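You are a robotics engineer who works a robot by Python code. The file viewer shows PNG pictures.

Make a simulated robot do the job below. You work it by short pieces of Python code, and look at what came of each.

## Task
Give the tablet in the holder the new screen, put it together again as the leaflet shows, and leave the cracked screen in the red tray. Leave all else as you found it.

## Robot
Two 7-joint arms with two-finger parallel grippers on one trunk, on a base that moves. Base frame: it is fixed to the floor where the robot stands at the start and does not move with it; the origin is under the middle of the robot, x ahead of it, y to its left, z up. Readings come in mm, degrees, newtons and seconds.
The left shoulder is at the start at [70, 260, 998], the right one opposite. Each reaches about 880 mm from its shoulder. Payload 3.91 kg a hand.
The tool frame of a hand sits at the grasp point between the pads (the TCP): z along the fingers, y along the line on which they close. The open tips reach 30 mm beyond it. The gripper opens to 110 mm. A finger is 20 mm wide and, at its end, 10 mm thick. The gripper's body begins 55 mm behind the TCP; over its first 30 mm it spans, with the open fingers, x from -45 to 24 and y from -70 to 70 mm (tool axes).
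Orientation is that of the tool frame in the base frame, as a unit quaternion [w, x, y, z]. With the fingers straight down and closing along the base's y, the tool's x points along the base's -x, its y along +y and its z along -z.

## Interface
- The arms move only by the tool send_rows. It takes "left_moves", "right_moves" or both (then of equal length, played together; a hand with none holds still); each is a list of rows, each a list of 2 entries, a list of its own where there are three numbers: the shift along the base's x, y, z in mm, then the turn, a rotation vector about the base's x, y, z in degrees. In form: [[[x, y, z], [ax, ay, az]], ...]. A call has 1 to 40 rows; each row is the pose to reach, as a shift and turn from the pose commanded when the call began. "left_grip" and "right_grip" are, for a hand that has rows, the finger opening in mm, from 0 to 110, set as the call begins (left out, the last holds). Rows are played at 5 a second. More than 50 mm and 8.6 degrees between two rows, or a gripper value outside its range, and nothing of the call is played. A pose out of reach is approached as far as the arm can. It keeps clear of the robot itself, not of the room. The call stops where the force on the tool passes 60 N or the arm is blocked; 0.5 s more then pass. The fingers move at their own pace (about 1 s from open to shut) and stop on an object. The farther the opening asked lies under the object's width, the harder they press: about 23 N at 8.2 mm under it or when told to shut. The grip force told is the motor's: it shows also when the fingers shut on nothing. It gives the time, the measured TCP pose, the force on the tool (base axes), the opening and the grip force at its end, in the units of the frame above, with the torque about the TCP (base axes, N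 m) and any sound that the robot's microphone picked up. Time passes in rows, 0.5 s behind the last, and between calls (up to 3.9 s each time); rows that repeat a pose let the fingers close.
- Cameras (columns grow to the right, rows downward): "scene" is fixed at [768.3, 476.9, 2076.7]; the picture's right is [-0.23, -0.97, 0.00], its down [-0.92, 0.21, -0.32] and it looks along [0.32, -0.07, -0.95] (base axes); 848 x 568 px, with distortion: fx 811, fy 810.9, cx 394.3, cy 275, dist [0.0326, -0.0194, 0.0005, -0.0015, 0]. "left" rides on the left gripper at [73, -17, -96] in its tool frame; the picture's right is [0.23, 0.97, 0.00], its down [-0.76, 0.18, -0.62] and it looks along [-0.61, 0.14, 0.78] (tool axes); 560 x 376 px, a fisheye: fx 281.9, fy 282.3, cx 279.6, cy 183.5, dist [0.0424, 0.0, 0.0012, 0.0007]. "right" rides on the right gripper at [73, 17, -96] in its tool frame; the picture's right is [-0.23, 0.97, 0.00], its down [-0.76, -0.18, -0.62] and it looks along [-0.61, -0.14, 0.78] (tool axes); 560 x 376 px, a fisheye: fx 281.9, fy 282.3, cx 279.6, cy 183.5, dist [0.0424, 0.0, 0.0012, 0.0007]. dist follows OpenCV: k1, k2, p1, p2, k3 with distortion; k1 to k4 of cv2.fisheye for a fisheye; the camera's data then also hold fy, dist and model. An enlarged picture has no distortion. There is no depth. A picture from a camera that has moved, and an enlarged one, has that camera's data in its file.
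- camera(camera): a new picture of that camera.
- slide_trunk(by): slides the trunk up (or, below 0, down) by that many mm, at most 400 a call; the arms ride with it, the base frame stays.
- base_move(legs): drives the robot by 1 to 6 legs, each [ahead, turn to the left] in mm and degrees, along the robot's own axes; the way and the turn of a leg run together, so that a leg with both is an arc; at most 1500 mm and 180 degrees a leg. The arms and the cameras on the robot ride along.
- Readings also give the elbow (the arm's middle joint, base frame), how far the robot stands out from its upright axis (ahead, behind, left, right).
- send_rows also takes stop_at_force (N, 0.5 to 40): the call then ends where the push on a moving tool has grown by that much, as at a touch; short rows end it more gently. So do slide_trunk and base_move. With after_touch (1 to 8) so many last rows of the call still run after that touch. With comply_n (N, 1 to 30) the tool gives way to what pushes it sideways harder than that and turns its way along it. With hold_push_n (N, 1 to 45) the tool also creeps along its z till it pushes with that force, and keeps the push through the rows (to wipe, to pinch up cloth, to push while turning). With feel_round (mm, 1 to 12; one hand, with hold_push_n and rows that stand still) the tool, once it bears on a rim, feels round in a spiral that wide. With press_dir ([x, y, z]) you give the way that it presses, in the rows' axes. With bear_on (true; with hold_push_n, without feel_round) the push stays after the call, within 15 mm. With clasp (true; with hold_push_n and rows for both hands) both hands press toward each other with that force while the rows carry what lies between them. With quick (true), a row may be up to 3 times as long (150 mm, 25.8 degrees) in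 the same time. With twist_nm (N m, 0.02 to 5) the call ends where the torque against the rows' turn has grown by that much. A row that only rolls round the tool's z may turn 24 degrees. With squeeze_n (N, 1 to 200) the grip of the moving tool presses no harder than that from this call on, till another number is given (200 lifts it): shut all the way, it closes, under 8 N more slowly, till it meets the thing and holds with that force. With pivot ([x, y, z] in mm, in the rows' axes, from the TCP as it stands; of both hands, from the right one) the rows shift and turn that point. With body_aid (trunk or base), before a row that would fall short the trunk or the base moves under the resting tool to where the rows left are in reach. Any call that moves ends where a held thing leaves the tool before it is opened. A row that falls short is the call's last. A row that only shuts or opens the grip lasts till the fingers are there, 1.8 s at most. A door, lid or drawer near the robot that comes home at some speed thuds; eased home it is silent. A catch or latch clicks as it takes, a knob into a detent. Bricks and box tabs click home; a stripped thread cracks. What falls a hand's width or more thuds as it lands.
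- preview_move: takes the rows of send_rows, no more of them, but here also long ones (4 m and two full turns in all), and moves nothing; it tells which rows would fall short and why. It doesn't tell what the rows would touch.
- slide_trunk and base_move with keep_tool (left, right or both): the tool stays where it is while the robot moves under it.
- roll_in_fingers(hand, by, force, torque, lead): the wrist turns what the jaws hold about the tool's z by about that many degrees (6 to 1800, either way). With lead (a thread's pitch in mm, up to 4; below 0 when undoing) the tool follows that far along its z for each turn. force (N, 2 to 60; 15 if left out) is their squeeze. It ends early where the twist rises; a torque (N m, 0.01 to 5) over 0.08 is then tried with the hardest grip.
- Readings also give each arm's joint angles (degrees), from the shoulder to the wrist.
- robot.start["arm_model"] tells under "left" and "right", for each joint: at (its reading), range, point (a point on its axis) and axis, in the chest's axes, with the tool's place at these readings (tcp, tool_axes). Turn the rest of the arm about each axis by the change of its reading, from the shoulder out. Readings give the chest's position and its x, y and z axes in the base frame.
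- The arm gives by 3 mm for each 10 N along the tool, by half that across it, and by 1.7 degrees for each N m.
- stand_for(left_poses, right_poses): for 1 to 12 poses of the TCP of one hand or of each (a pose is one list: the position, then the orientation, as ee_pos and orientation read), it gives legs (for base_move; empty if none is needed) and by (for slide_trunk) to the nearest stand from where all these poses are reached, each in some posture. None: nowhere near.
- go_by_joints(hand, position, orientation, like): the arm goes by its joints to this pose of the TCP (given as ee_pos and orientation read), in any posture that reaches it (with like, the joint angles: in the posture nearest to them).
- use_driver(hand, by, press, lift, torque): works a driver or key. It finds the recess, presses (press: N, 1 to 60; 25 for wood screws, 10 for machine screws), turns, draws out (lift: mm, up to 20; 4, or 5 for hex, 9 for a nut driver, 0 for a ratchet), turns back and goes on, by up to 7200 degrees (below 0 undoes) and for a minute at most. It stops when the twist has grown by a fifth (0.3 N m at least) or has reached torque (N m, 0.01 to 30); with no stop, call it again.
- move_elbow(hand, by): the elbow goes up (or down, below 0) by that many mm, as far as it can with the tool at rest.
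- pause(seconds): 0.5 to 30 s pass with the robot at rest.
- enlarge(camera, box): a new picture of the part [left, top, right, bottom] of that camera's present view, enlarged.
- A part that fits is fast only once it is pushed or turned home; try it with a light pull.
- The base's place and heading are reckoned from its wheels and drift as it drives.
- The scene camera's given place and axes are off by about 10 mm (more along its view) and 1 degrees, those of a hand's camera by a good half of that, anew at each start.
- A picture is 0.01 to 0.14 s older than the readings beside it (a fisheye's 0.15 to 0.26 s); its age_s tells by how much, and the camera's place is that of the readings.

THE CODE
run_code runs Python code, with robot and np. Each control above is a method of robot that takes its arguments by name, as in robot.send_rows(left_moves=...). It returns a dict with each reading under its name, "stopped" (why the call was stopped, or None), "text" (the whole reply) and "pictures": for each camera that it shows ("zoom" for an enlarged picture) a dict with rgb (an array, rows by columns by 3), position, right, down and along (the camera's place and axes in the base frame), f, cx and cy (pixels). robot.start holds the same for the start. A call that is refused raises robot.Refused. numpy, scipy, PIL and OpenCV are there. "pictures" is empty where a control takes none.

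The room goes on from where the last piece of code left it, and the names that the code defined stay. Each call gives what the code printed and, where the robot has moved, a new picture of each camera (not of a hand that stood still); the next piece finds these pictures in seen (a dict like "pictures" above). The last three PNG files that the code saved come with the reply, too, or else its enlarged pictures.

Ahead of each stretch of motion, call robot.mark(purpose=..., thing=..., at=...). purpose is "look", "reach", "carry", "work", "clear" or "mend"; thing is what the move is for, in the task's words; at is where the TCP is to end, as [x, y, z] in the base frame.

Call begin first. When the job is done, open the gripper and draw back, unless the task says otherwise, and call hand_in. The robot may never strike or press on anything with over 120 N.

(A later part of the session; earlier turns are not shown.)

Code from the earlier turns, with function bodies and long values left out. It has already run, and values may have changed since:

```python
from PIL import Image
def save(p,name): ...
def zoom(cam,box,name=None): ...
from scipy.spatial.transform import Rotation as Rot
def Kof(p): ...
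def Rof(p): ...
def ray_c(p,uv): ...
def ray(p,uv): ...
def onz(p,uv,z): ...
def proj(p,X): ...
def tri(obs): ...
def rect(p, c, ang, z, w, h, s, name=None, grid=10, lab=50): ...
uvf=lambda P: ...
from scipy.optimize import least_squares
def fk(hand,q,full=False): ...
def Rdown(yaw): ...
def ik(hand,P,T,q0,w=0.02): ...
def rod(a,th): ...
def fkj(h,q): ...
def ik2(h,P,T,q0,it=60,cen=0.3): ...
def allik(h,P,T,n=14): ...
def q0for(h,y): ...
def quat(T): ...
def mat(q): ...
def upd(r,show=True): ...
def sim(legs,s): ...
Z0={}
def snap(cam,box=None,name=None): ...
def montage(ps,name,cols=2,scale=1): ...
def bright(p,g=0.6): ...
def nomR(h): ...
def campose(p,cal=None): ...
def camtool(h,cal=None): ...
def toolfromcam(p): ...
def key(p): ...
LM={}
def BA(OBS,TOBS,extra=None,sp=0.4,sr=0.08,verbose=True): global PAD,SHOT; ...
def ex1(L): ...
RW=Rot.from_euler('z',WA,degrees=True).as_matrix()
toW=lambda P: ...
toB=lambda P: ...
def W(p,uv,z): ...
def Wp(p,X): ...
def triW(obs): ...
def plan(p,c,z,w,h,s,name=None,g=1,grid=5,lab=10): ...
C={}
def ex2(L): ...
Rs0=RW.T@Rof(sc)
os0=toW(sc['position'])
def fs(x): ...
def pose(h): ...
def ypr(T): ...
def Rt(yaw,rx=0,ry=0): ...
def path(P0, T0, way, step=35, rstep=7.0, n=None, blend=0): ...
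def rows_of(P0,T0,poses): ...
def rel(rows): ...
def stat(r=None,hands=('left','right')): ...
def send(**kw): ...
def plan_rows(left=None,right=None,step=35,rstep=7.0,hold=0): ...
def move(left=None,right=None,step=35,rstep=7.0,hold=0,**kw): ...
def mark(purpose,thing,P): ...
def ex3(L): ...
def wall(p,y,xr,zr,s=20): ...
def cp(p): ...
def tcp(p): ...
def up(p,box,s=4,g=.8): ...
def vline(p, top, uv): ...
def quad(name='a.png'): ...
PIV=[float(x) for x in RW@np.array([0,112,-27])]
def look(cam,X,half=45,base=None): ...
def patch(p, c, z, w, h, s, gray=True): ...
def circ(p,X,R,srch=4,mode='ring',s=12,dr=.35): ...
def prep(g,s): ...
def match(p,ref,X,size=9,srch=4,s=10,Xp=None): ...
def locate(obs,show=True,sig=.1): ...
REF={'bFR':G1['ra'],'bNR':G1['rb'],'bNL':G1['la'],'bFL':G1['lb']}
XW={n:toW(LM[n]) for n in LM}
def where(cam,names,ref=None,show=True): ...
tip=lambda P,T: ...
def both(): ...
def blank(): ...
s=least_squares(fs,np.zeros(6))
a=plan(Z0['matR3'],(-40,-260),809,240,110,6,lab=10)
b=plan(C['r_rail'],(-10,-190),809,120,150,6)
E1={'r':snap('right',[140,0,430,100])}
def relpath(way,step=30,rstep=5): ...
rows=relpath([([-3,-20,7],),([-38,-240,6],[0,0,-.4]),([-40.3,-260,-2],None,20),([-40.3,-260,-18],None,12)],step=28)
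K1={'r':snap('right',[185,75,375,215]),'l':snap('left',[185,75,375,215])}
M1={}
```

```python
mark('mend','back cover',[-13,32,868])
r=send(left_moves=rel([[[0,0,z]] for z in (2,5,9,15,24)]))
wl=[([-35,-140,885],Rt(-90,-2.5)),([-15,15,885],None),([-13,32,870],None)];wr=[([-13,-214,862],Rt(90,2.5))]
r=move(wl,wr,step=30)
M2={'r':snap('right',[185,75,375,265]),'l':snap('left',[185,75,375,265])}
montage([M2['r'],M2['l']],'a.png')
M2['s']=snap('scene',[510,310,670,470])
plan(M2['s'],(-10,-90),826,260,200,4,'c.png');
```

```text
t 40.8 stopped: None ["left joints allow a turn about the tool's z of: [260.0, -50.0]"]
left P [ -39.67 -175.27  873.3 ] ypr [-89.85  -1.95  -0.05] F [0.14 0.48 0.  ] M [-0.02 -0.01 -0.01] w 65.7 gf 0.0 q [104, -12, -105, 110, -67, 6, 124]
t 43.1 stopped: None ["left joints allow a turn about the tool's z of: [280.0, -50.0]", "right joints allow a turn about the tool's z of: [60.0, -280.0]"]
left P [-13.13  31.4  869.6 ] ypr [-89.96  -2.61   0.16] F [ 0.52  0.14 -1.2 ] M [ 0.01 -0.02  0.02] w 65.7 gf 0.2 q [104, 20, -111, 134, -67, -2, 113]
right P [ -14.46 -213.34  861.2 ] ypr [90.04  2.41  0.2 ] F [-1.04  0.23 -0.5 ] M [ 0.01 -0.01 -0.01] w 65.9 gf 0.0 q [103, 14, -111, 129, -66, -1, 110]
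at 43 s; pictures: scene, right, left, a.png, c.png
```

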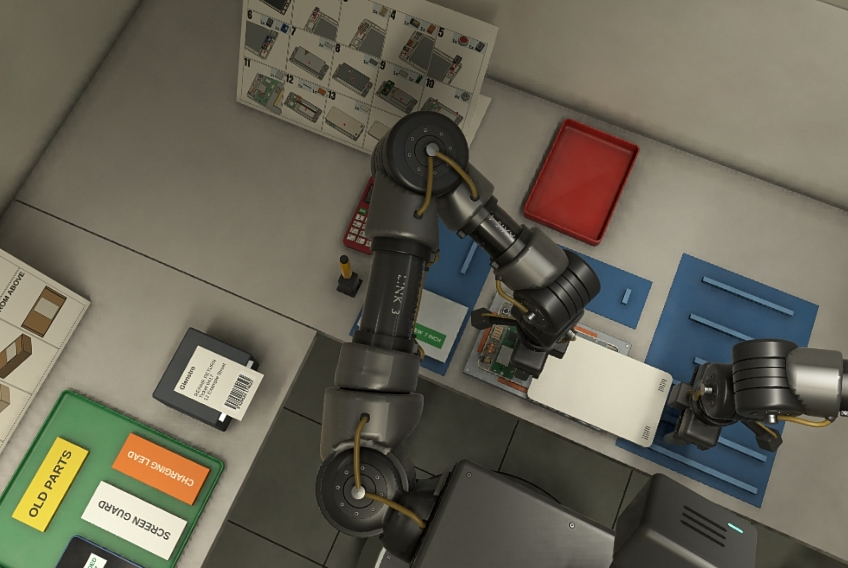

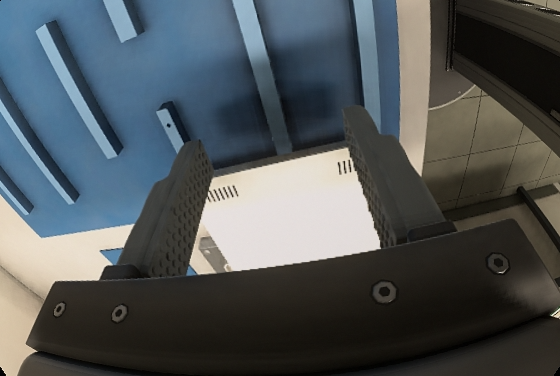

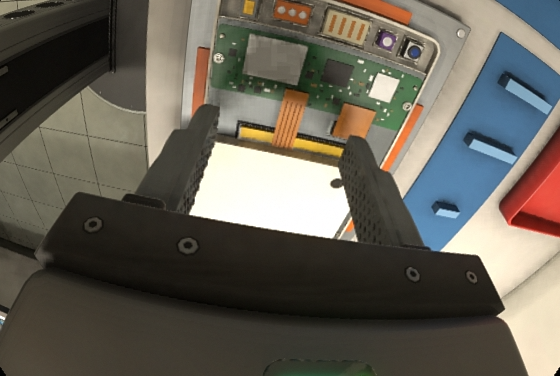

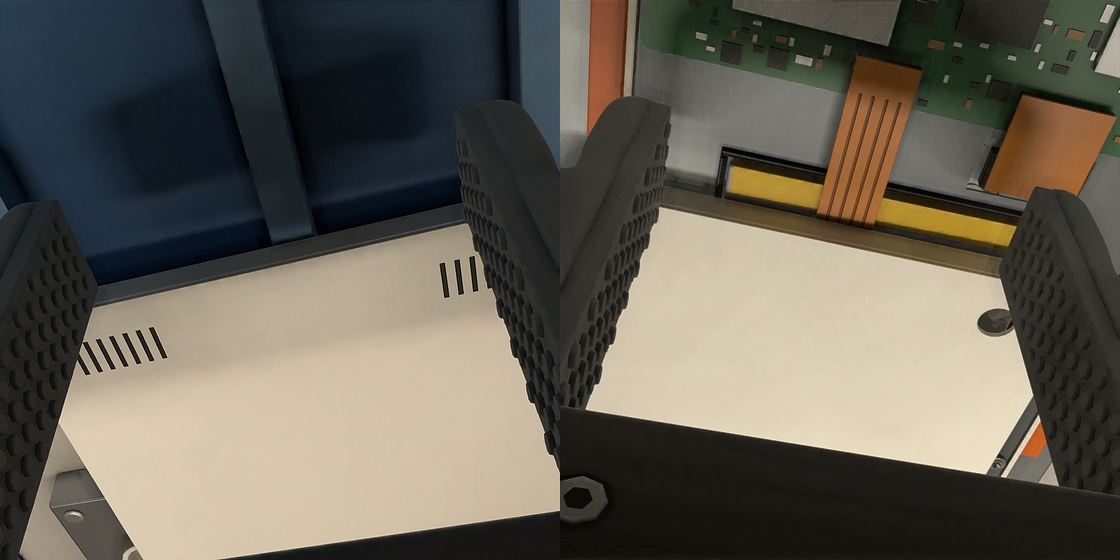

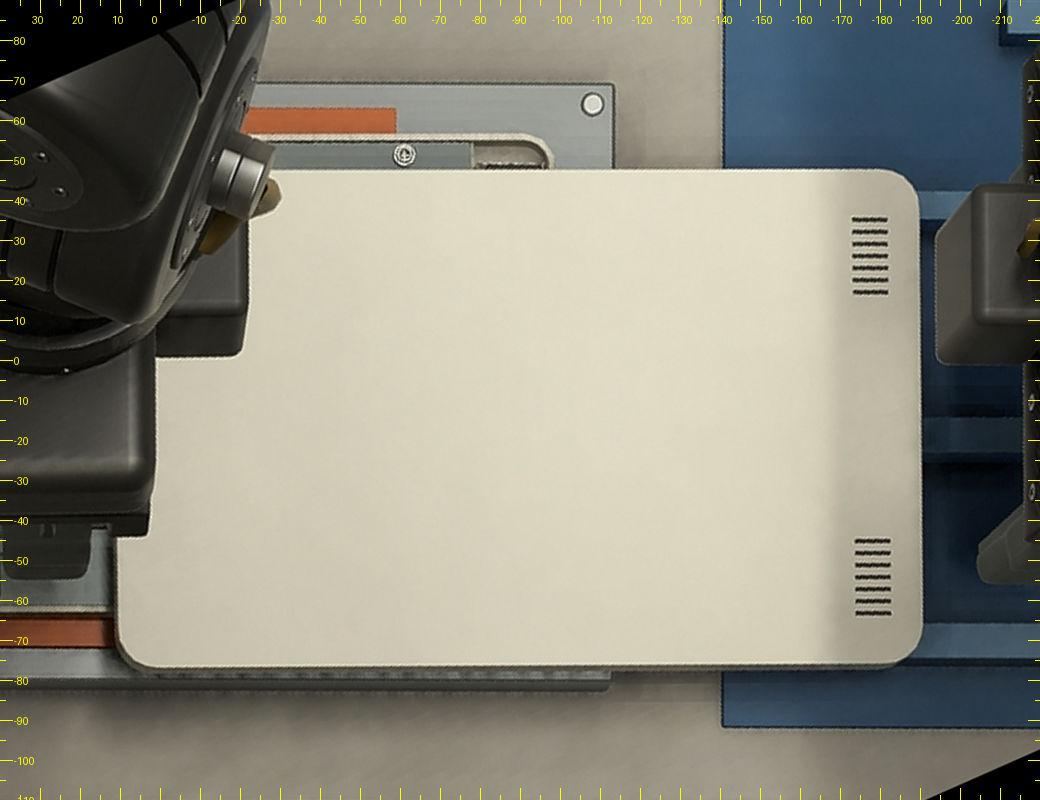

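```python
Pl,Tl,o1=where('left',['bFL'])
N1={'a':snap('left',[190,0,290,100]),'b':snap('left',[270,0,370,100]),'c':snap('left',[345,10,445,110]),'d':snap('left',[220,70,320,170]),'e':snap('left',[305,80,405,180]),'f':snap('left',[305,160,395,250])}
montage([N1[k] for k in 'abcdef'],'a.png',3)
Pr,Tr,o2=where('right',['bFR'])
N2={'a':snap('right',[190,140,280,230]),'b':snap('right',[290,115,380,205]),'c':snap('right',[120,70,220,170])}
montage([N2[k] for k in 'abc'],'b.png',3)
save(M2['s'],'c.png')
```

```text
left TCP [-14.14  31.54 868.7 ] ypr [-89.87  -2.62   0.22] tip [-14.26  30.17 838.73] corr [ 0.    0.    0.   -0.43  0.41 -0.27] res [0.]
  ncc {'bFL': np.float64(0.77)}
right TCP [ -14.45 -215.3   861.  ] ypr [89.98  2.4   0.22] tip [ -14.56 -214.04  831.03] corr [-0.02  0.01 -0.   -0.34 -0.79 -1.38] res [0.01]
  ncc {'bFR': np.float64(0.72)}
at 43 s; pictures: a.png, b.png, c.png
```

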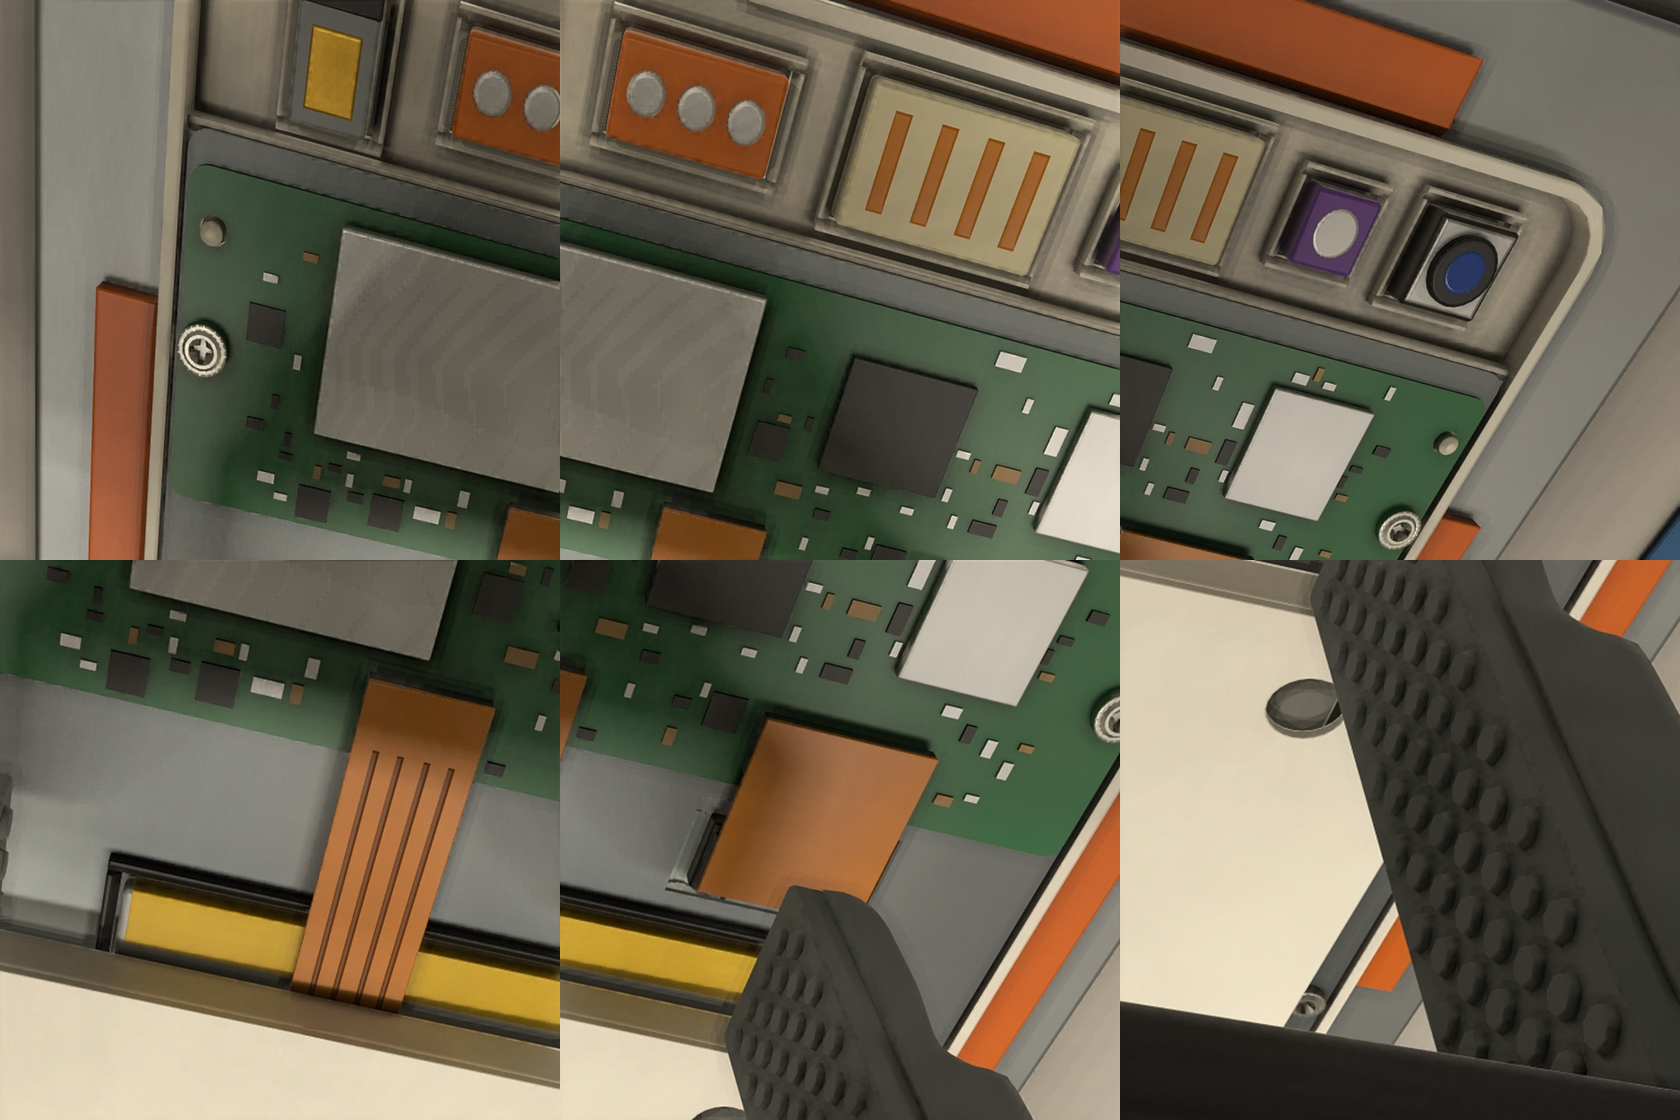

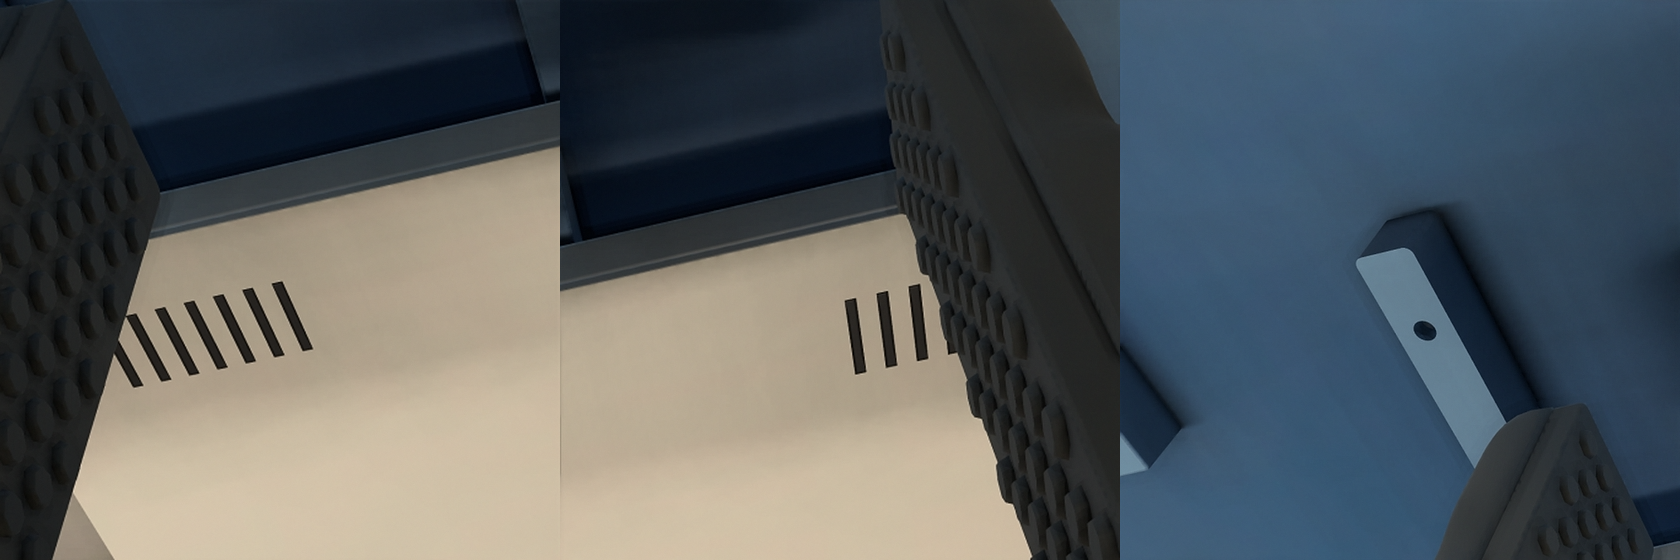

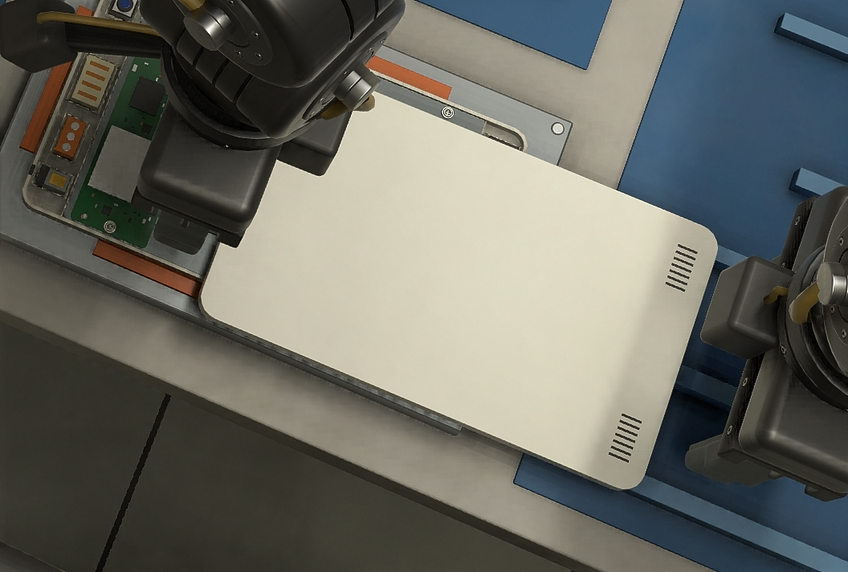

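```python
print(triW([(C['r_rail'],(157.5,269.5)),(E1['r'],(72,283))]),triW([(C['r_rail'],(133.5,204)),(E1['r'],(33.5,197.5))]))
for z in (807.5,809): print(z,W(C['r_rail'],[(157.5,269.5),(133.5,204),(107,129.5),(76,45.5)],z).round(2).tolist())
Pl,Tl=locate([(o1['bFL'],match(o1['bFL'],REF['bFL'],XW['bFL'])[0],XW['bFL']),(N1['c'],(362,60),XW['fL'])])
N2['d']=look('right',XW['rFL']);N1['g']=look('left',XW['mNL'])
montage([N2['d'],N1['g'],o2['bFR']],'a.png',3)
print(triW([(N2['a'],(278,282)),(M2['s'],(683,291))]),triW([(N2['b'],(290,300)),(M2['s'],(641,421))]))
for z in (820,824,827):print(z,W(N2['a'],(278,282),z),W(N2['b'],(290,300),z),W(N1['f'],(186,148),z))
```

```text
(array([  44.84, -165.04,  807.6 ]), [0.09, 0.09]) (array([  44.94, -185.3 ,  806.83]), [0.24, 0.24])
807.5 [[44.87, -164.93, 807.5], [44.89, -185.11, 807.5], [44.66, -205.43, 807.5], [44.76, -225.73, 807.5]]
809 [[44.53, -165.11, 809.0], [44.54, -185.16, 809.0], [44.32, -205.37, 809.0], [44.41, -225.54, 809.0]]
left TCP [-14.13  31.7  868.61] ypr [-89.9   -2.62   0.22] tip [-14.25  30.33 838.64] corr [ 0.    0.   -0.03 -0.37  0.58 -0.36] res [0.1 0.1]
(array([  18.3 , -182.81,  819.27]), [0.24, 0.24]) (array([ -43.81, -184.12,  818.74]), [0.99, 0.99])
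820 [[  17.74 -183.44  820.  ]] [[ -44.6  -185.58  820.  ]] [[ 32.69  -7.18 820.  ]]
824 [[  16.08 -186.71  824.  ]] [[ -44.23 -188.77  824.  ]] [[ 30.88  -4.05 824.  ]]
827 [[  14.84 -189.16  827.  ]] [[ -43.95 -191.17  827.  ]] [[ 29.53  -1.7  827.  ]]
at 43 s; pictures: a.png
```

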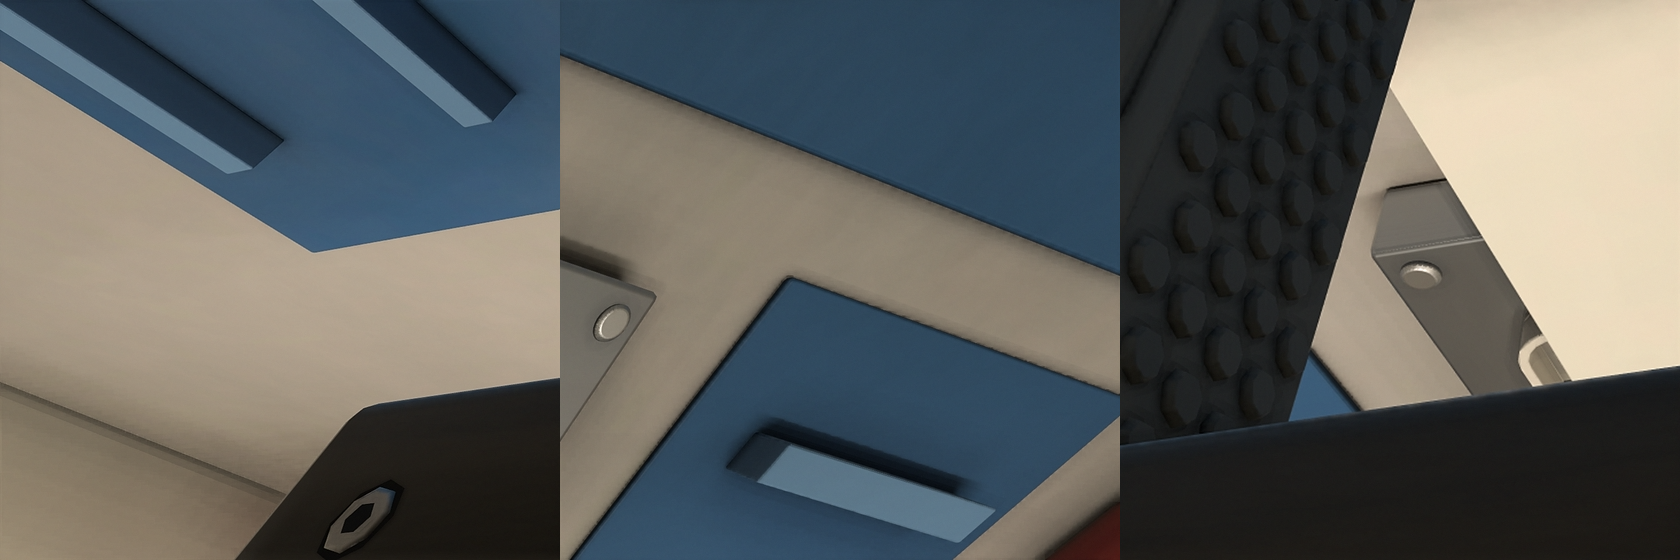

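```python
for i,y in enumerate((-165.0,-185.15,-205.4,-225.65)): XW['h%d'%(i+1)]=np.array([44.8,y,807.7])
Pr,Tr=locate([(o2['bFR'],(300,275),XW['bFR']),(N2['c'],(304.5,330),XW['h4'])])
Pl,Tl=locate([(N1['g'],(52,323),XW['bFL']),(N1['c'],(362,60),XW['fL']),(N1['g'],(229,278),XW['mNL'])])
# cover model: origin at the middle of its top
cz=XW['hole'][2];c0=np.array([-0.55,-0.3,cz])
CM={n:XW[n]-c0 for n in('hole','slot7','slot8')};print(CM)
def fitbody(pts,lines,x0,prior=None,show=True):
    # pts: (p,uv,Xbody,sigma mm); lines: (p,uv,A,B,sigma): uv lies on the body's line AB
    PP=[(cp(p)['position'],ray(cp(p),uv)[0],np.array(X,float),s) for p,uv,X,s in pts]
    LL=[(cp(p)['position'],ray(cp(p),uv)[0],np.array(A_,float),np.array(B_,float),s) for p,uv,A_,B_,s in lines]
    def f(x):
        R=Rot.from_rotvec(np.radians(x[3:])).as_matrix();r=[]
        for o,d,X,s in PP: r+=list(np.cross(R@X+x[:3]-o,d)/s)
        for o,d,A_,B_,s in LL:
            n=np.cross(R@(B_-A_),d);r.append((R@A_+x[:3]-o)@n/np.linalg.norm(n)/s)
        return np.r_[r,(x-x0)/(prior if prior is not None else np.array([30,30,30,20,20,20.]))]
    s=least_squares(f,np.array(x0,float));sd=np.sqrt(np.diag(np.linalg.inv(s.jac.T@s.jac)))
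    if show:print('body',s.x,'sd',sd,'maxres',np.abs(s.fun[:-6]).max().round(1))
    return s.x
LE=lambda z:([-50,101.5,z],[50,101.5,z]);RE=lambda z:([-50,-101.5,z],[50,-101.5,z]);FE=([61.5,-90,0],[61.5,90,0]);NE=([-61.5,-90,0],[-61.5,90,0])
xc=fitbody([(N2['a'],(278,282),CM['slot7'],.15),(N2['b'],(290,300),CM['slot8'],.15),(M2['s'],(683,291),CM['slot7'],.5),(M2['s'],(641,421),CM['slot8'],.5),(N1['f'],(186,148),CM['hole'],.2)],
 [(N1['d'],(0,423),*LE(0),.2),(N1['d'],(559,528),*LE(0),.2),(N1['d'],(0,380),*LE(-7.3),.3),(N1['d'],(559,485),*LE(-7.3),.3),(N2['a'],(150,238),*RE(0),.2),(N2['b'],(340,214),*RE(0),.2),
  (M2['s'],(380,96),*FE,.5),(M2['s'],(690,220),*FE,.5),(M2['s'],(220,320),*NE,.5),(M2['s'],(600,482),*NE,.5),(N1['f'],(215,385),*FE,.3)],np.array([-13,-90,823,2,0,0.]))
Rc=Rot.from_rotvec(np.radians(xc[3:])).as_matrix()
for s_ in (1,-1):print([ (Rc@[x,s_*101.5,0]+xc[:3]).round(1) for x in(-38,0,38)])
```

```text
right TCP [ -13.85 -215.29  860.88] ypr [90.16  2.33  0.23] tip [ -13.97 -214.07  830.91] corr [-0.09  0.01  0.18  0.48 -0.74 -1.41] res [0.12 0.12]
left TCP [-14.13  31.67 868.6 ] ypr [-89.86  -2.61   0.22] tip [-14.25  30.31 838.63] corr [ 0.01  0.01  0.01 -0.42  0.52 -0.35] res [0.2  0.09 0.1 ]
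{'hole': array([44.34, 88.8 ,  0.  ]), 'slot7': array([ 30.7 , -93.28,  -0.02]), 'slot8': array([-31.21, -93.13,   0.  ])}
body [-13.97 -90.54 823.13   2.65  -1.1    0.89] sd [0.11 0.2  0.11 0.16 0.18 0.07] maxres 3.4
[array([-53.6,  10.3, 827.1]), array([-15.6,  10.8, 827.8]), array([ 22.4,  11.4, 828.5])]
[array([ -50.3, -192.5,  817.7]), array([ -12.4, -191.9,  818.5]), array([  25.6, -191.4,  819.2])]
at 43 s; pictures: none, as the robot has not moved
```

```python
def shift_rows(cur,way,step=10,rstep=3,n=None):
    return rows_of(*cur,path(*cur,way,step,rstep,n))
def two(curL,wl,curR,wr,step=10,rstep=3):
    n=max(len(path(*curL,wl,step,rstep)),len(path(*curR,wr,step,rstep)))
    return dict(left_moves=shift_rows(curL,wl,step,rstep,n),right_moves=shift_rows(curR,wr,step,rstep,n))
def attip(X,T): return np.array(X,float)-30*T[:,2],T
TLc=Rc@Rt(-90,-3.2);TRc=Rc@Rt(90,3.2)
gl=attip(Rc@[0,113.6,-6]+xc[:3],TLc);gr=attip(Rc@[0,-113.6,-6.5]+xc[:3],TRc);print(gl[0],gr[0])
mark('mend','back cover',gl[0])
r=send(**two((Pl,Tl),[(gl[0]+[0,1,6],TLc),gl+(4,)],(Pr,Tr),[(gr[0]+[0,-1,6],TRc),gr+(4,)],step=7),stop_at_force=6)
G5=quad()
```

```text
[-16.25  23.48 852.36] [ -12.58 -206.77  841.24]
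t 44.7 stopped: None ["left joints allow a turn about the tool's z of: [280.0, -50.0]", "right joints allow a turn about the tool's z of: [60.0, -280.0]"]
left P [-15.95  24.1  852.2 ] ypr [-89.34  -0.61  -1.23] F [-0.22 -0.04 -0.1 ] M [ 0.02 -0.02  0.01] w 65.7 gf 0.0 q [103, 16, -113, 133, -68, -5, 116]
right P [ -12.12 -205.9   842.3 ] ypr [90.76  5.85 -1.11] F [ 0.1  0.2 -0.1] M [-0.01  0.01  0.  ] w 65.9 gf 0.0 q [100, 16, -111, 128, -64, -7, 107]
at 45 s; pictures: scene, right, left, a.png
```

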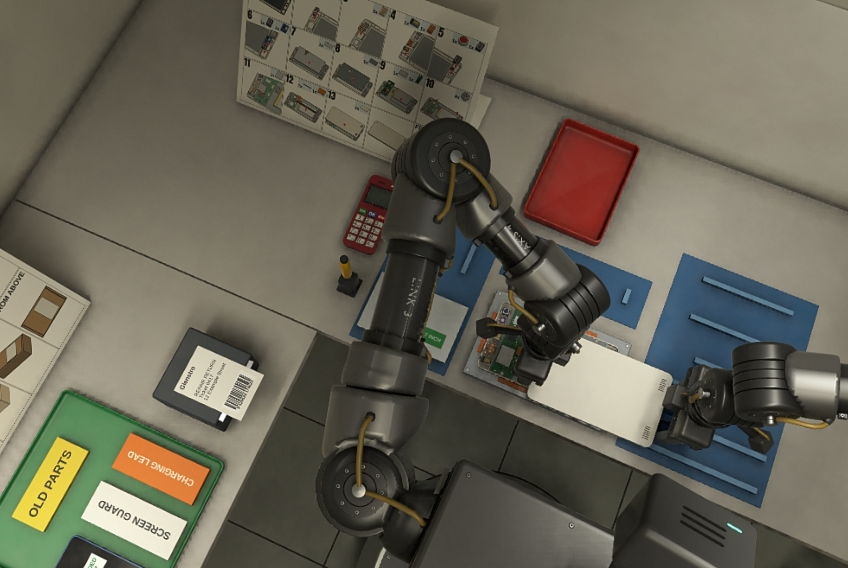

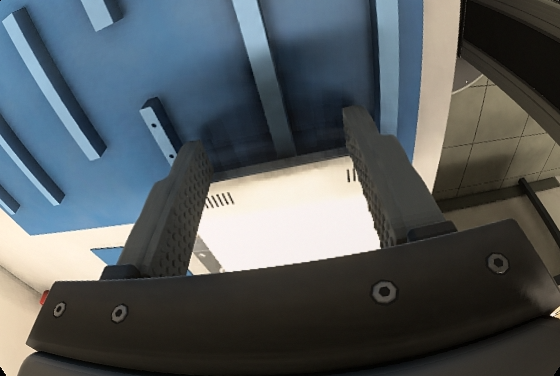

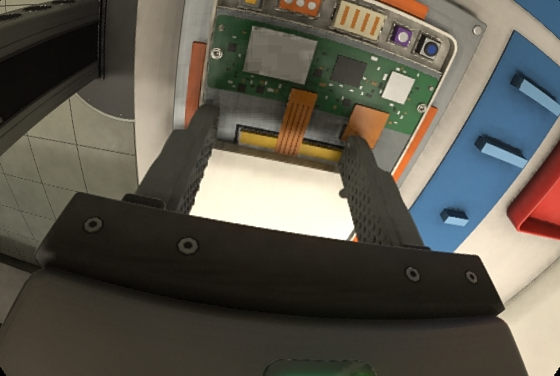

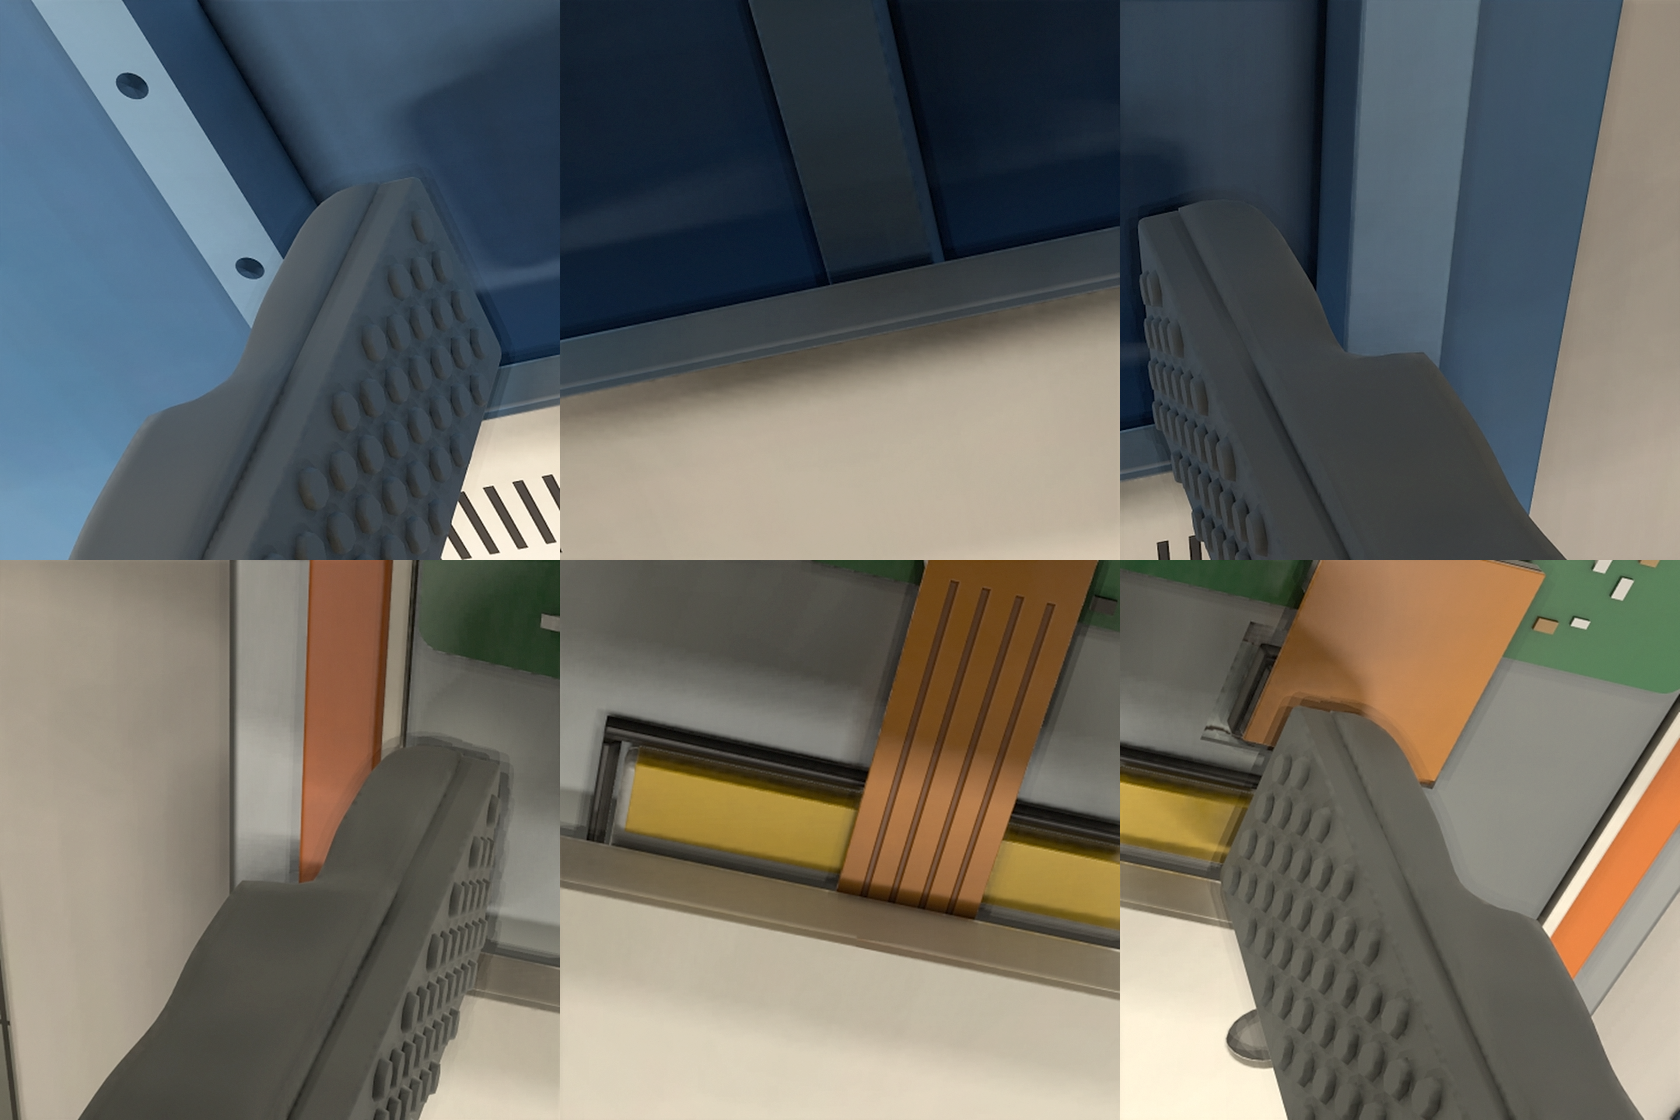

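```python
REF['mNL']=N1['g'];REF['fL']=N1['c'];REF['h4']=N2['c']
REF2=dict(REF,bFL=N1['g'])
Pl,Tl,o1=where('left',['bFL','mNL','fL'],REF2)
b=snap('right');pb=look('right',XW['bFR'],base=b)
Pr,Tr=locate([(G5['ra'],(131.5,86),XW['h4']),(G5['ra'],(249.5,268),XW['h3']),(pb,match(pb,o2['bFR'],XW['bFR'],size=7)[0],XW['bFR'])])
for P,T in((Pl,Tl),(Pr,Tr)): print('tip in cover frame',Rc.T@(tip(P,T)-xc[:3]))
print('check',Rc.T@(triW([(G5['rb'],(42,542)),(N2['b'],(290,300))])[0]-xc[:3]),Wp(G5['rb'],Rc@CM['slot8']+xc[:3]),Wp(G5['lb'],Rc@CM['hole']+xc[:3]));blank()
```

```text
left TCP [-16.07  23.87 852.85] ypr [-89.32  -0.73  -1.33] tip [-15.37  23.49 822.86] corr [ 0.02 -0.01  0.07 -0.37  0.05  1.67] res [0.08 0.14 0.05]
  ncc {'bFL': np.float64(0.94), 'mNL': np.float64(0.95), 'fL': np.float64(0.94)}
right TCP [ -12.42 -208.33  842.86] ypr [90.74  5.83 -1.17] tip [ -11.81 -205.29  813.02] corr [-0.03  0.    0.1  -0.48 -2.1  -0.83] res [0.14 0.23 0.09]
tip in cover frame [  0.3  113.91  -5.53]
tip in cover frame [   0.24 -115.1    -4.82]
check [-32.06 -93.69   0.2 ] [[ 30.17 547.74]] [[146.32 477.9 ]]
at 45 s; pictures: n.png
```

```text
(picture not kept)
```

```python
r=send(left_moves=rel([[[0,-.8,-.7]],[[0,-1.6,-1.2]]]),right_moves=rel([[[0,1.4,-1.2]],[[0,2.8,-2.2]]]))
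z=[[[0,0,0],[0,0,0]]]*6
PIV=[float(x) for x in RW@np.array([-1.5,116.5,-19])]
r=send(left_moves=z,right_moves=z,clasp=True,hold_push_n=28,pivot=PIV)
G6=quad()
```

```text
t 45.4 stopped: None ["left joints allow a turn about the tool's z of: [290.0, -50.0]", "right joints allow a turn about the tool's z of: [60.0, -280.0]"]
left P [-17.19  21.57 852.1 ] ypr [-89.44  -0.51  -1.28] F [ 0.76  2.17 -1.  ] M [ 0.07 -0.01  0.01] w 65.7 gf 0.1 q [102, 16, -113, 133, -68, -5, 116]
right P [ -12.16 -203.82  840.9 ] ypr [90.86  5.75 -1.06] F [ 0.26 -3.04  0.5 ] M [-0.06  0.01 -0.02] w 65.9 gf 0.1 q [99, 15, -111, 128, -64, -7, 107]
t 46.8 stopped: None ["left joints allow a turn about the tool's z of: [290.0, -50.0]", "right joints allow a turn about the tool's z of: [60.0, -280.0]"]
left P [-15.62  20.12 850.3 ] ypr [-89.19   1.39  -1.33] F [-1.77 28.02  3.4 ] M [ 0.68 -0.1  -0.06] w 65.7 gf 0.0 q [102, 14, -113, 132, -69, -4, 118]
right P [ -12.77 -202.65  840.9 ] ypr [90.71  3.85 -1.27] F [  1.17 -28.21   0.6 ] M [-0.65 -0.06  0.04] w 65.9 gf 0.1 q [100, 13, -111, 127, -66, -6, 108]
at 47 s; pictures: scene, a.png
```

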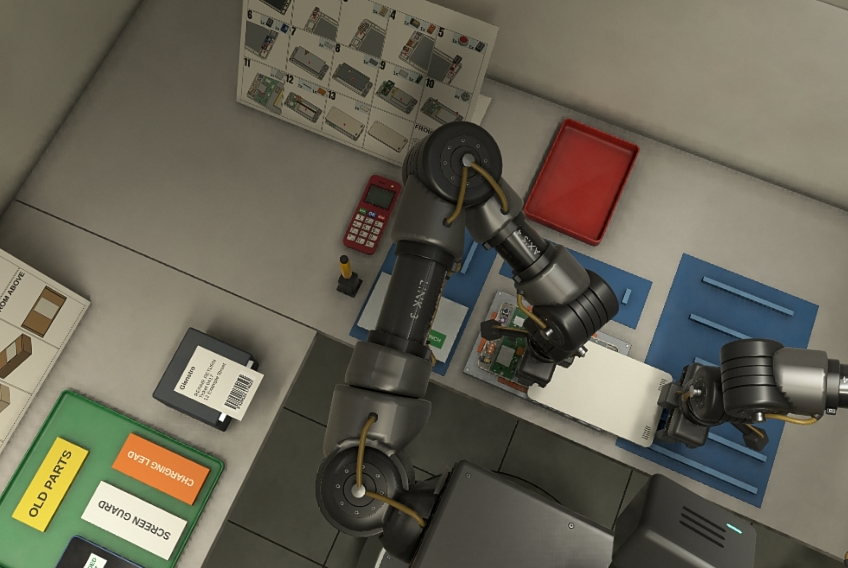

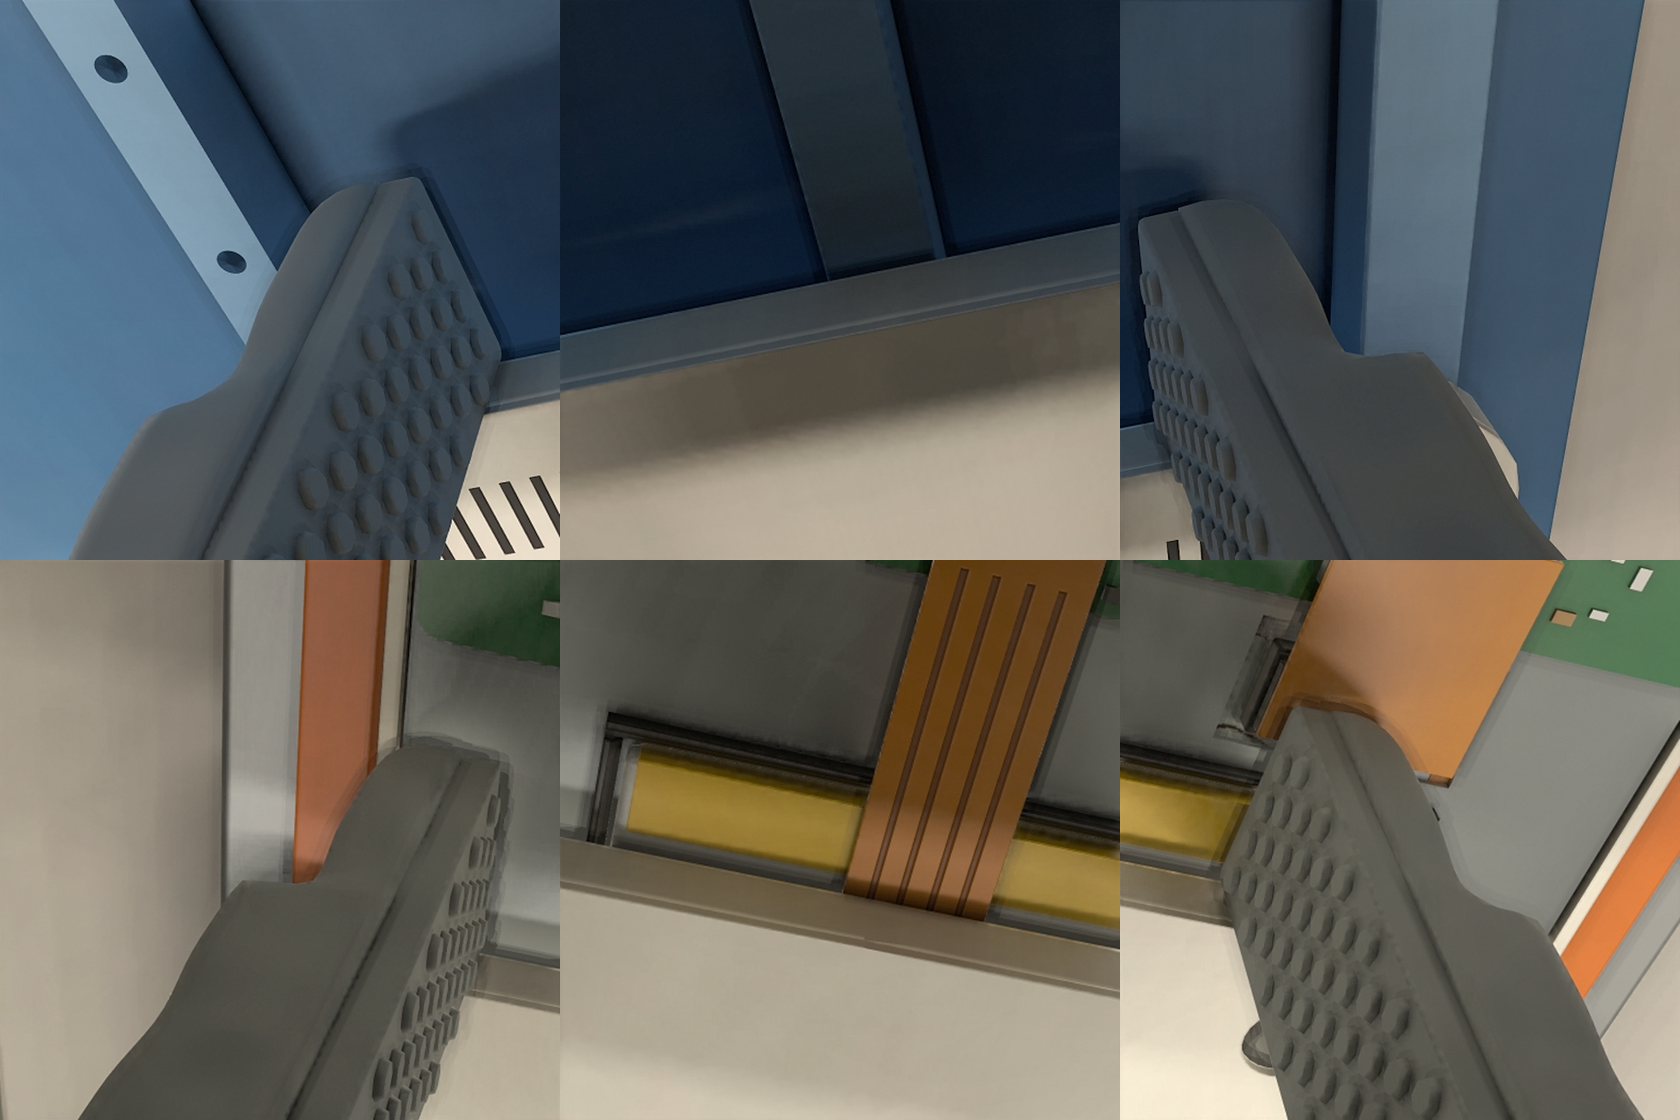

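```python
def smooth(way,n,rv=None):
    # rows along a polyline of shifts (work axes), eased; way items: (shift, rotvec)
    Ps=np.array([[0,0,0]]+[w[0] for w in way],float);Rs=np.array([[0,0,0]]+[w[1] for w in way],float)
    L=np.r_[0,np.cumsum([max(np.linalg.norm(Ps[i+1]-Ps[i]),.1)*(way[i][2] if len(way[i])>2 else 1) for i in range(len(way))])]
    v=np.minimum(1,np.minimum(np.arange(1,n+1),np.arange(n,0,-1))/3.5);s=np.cumsum(v)/v.sum()*L[-1]
    return rel([[[np.interp(t,L,Ps[:,k]) for k in range(3)],[np.interp(t,L,Rs[:,k]) for k in range(3)]] for t in s])
mark('carry','back cover',[-20,-242,858])
lv=[-2.65,1.1,-.95]
rows=smooth([([0,0,5],np.array(lv)*.6,2),([0,-3,12],lv,2),([-6,-40,12],lv)],12)
r=send(left_moves=rows,right_moves=rows,clasp=True,hold_push_n=28,pivot=PIV)
G7=quad()
```

```text
t 49.7 stopped: None ["left joints allow a turn about the tool's z of: [290.0, -50.0]", "right joints allow a turn about the tool's z of: [60.0, -280.0]"]
left P [-19.7  -16.31 858.6 ] ypr [-89.96  -1.03   0.  ] F [ 0.33 28.2  -0.1 ] M [ 0.66  0.08 -0.02] w 65.7 gf 0.0 q [102, 11, -110, 130, -68, -2, 119]
right P [ -18.74 -240.22  858.2 ] ypr [89.99  1.38 -0.06] F [ -0.64 -28.8    0.3 ] M [-0.65 -0.08  0.13] w 65.9 gf 0.1 q [102, 18, -111, 131, -68, -3, 109]
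at 50 s; pictures: scene, right, left, a.png
```

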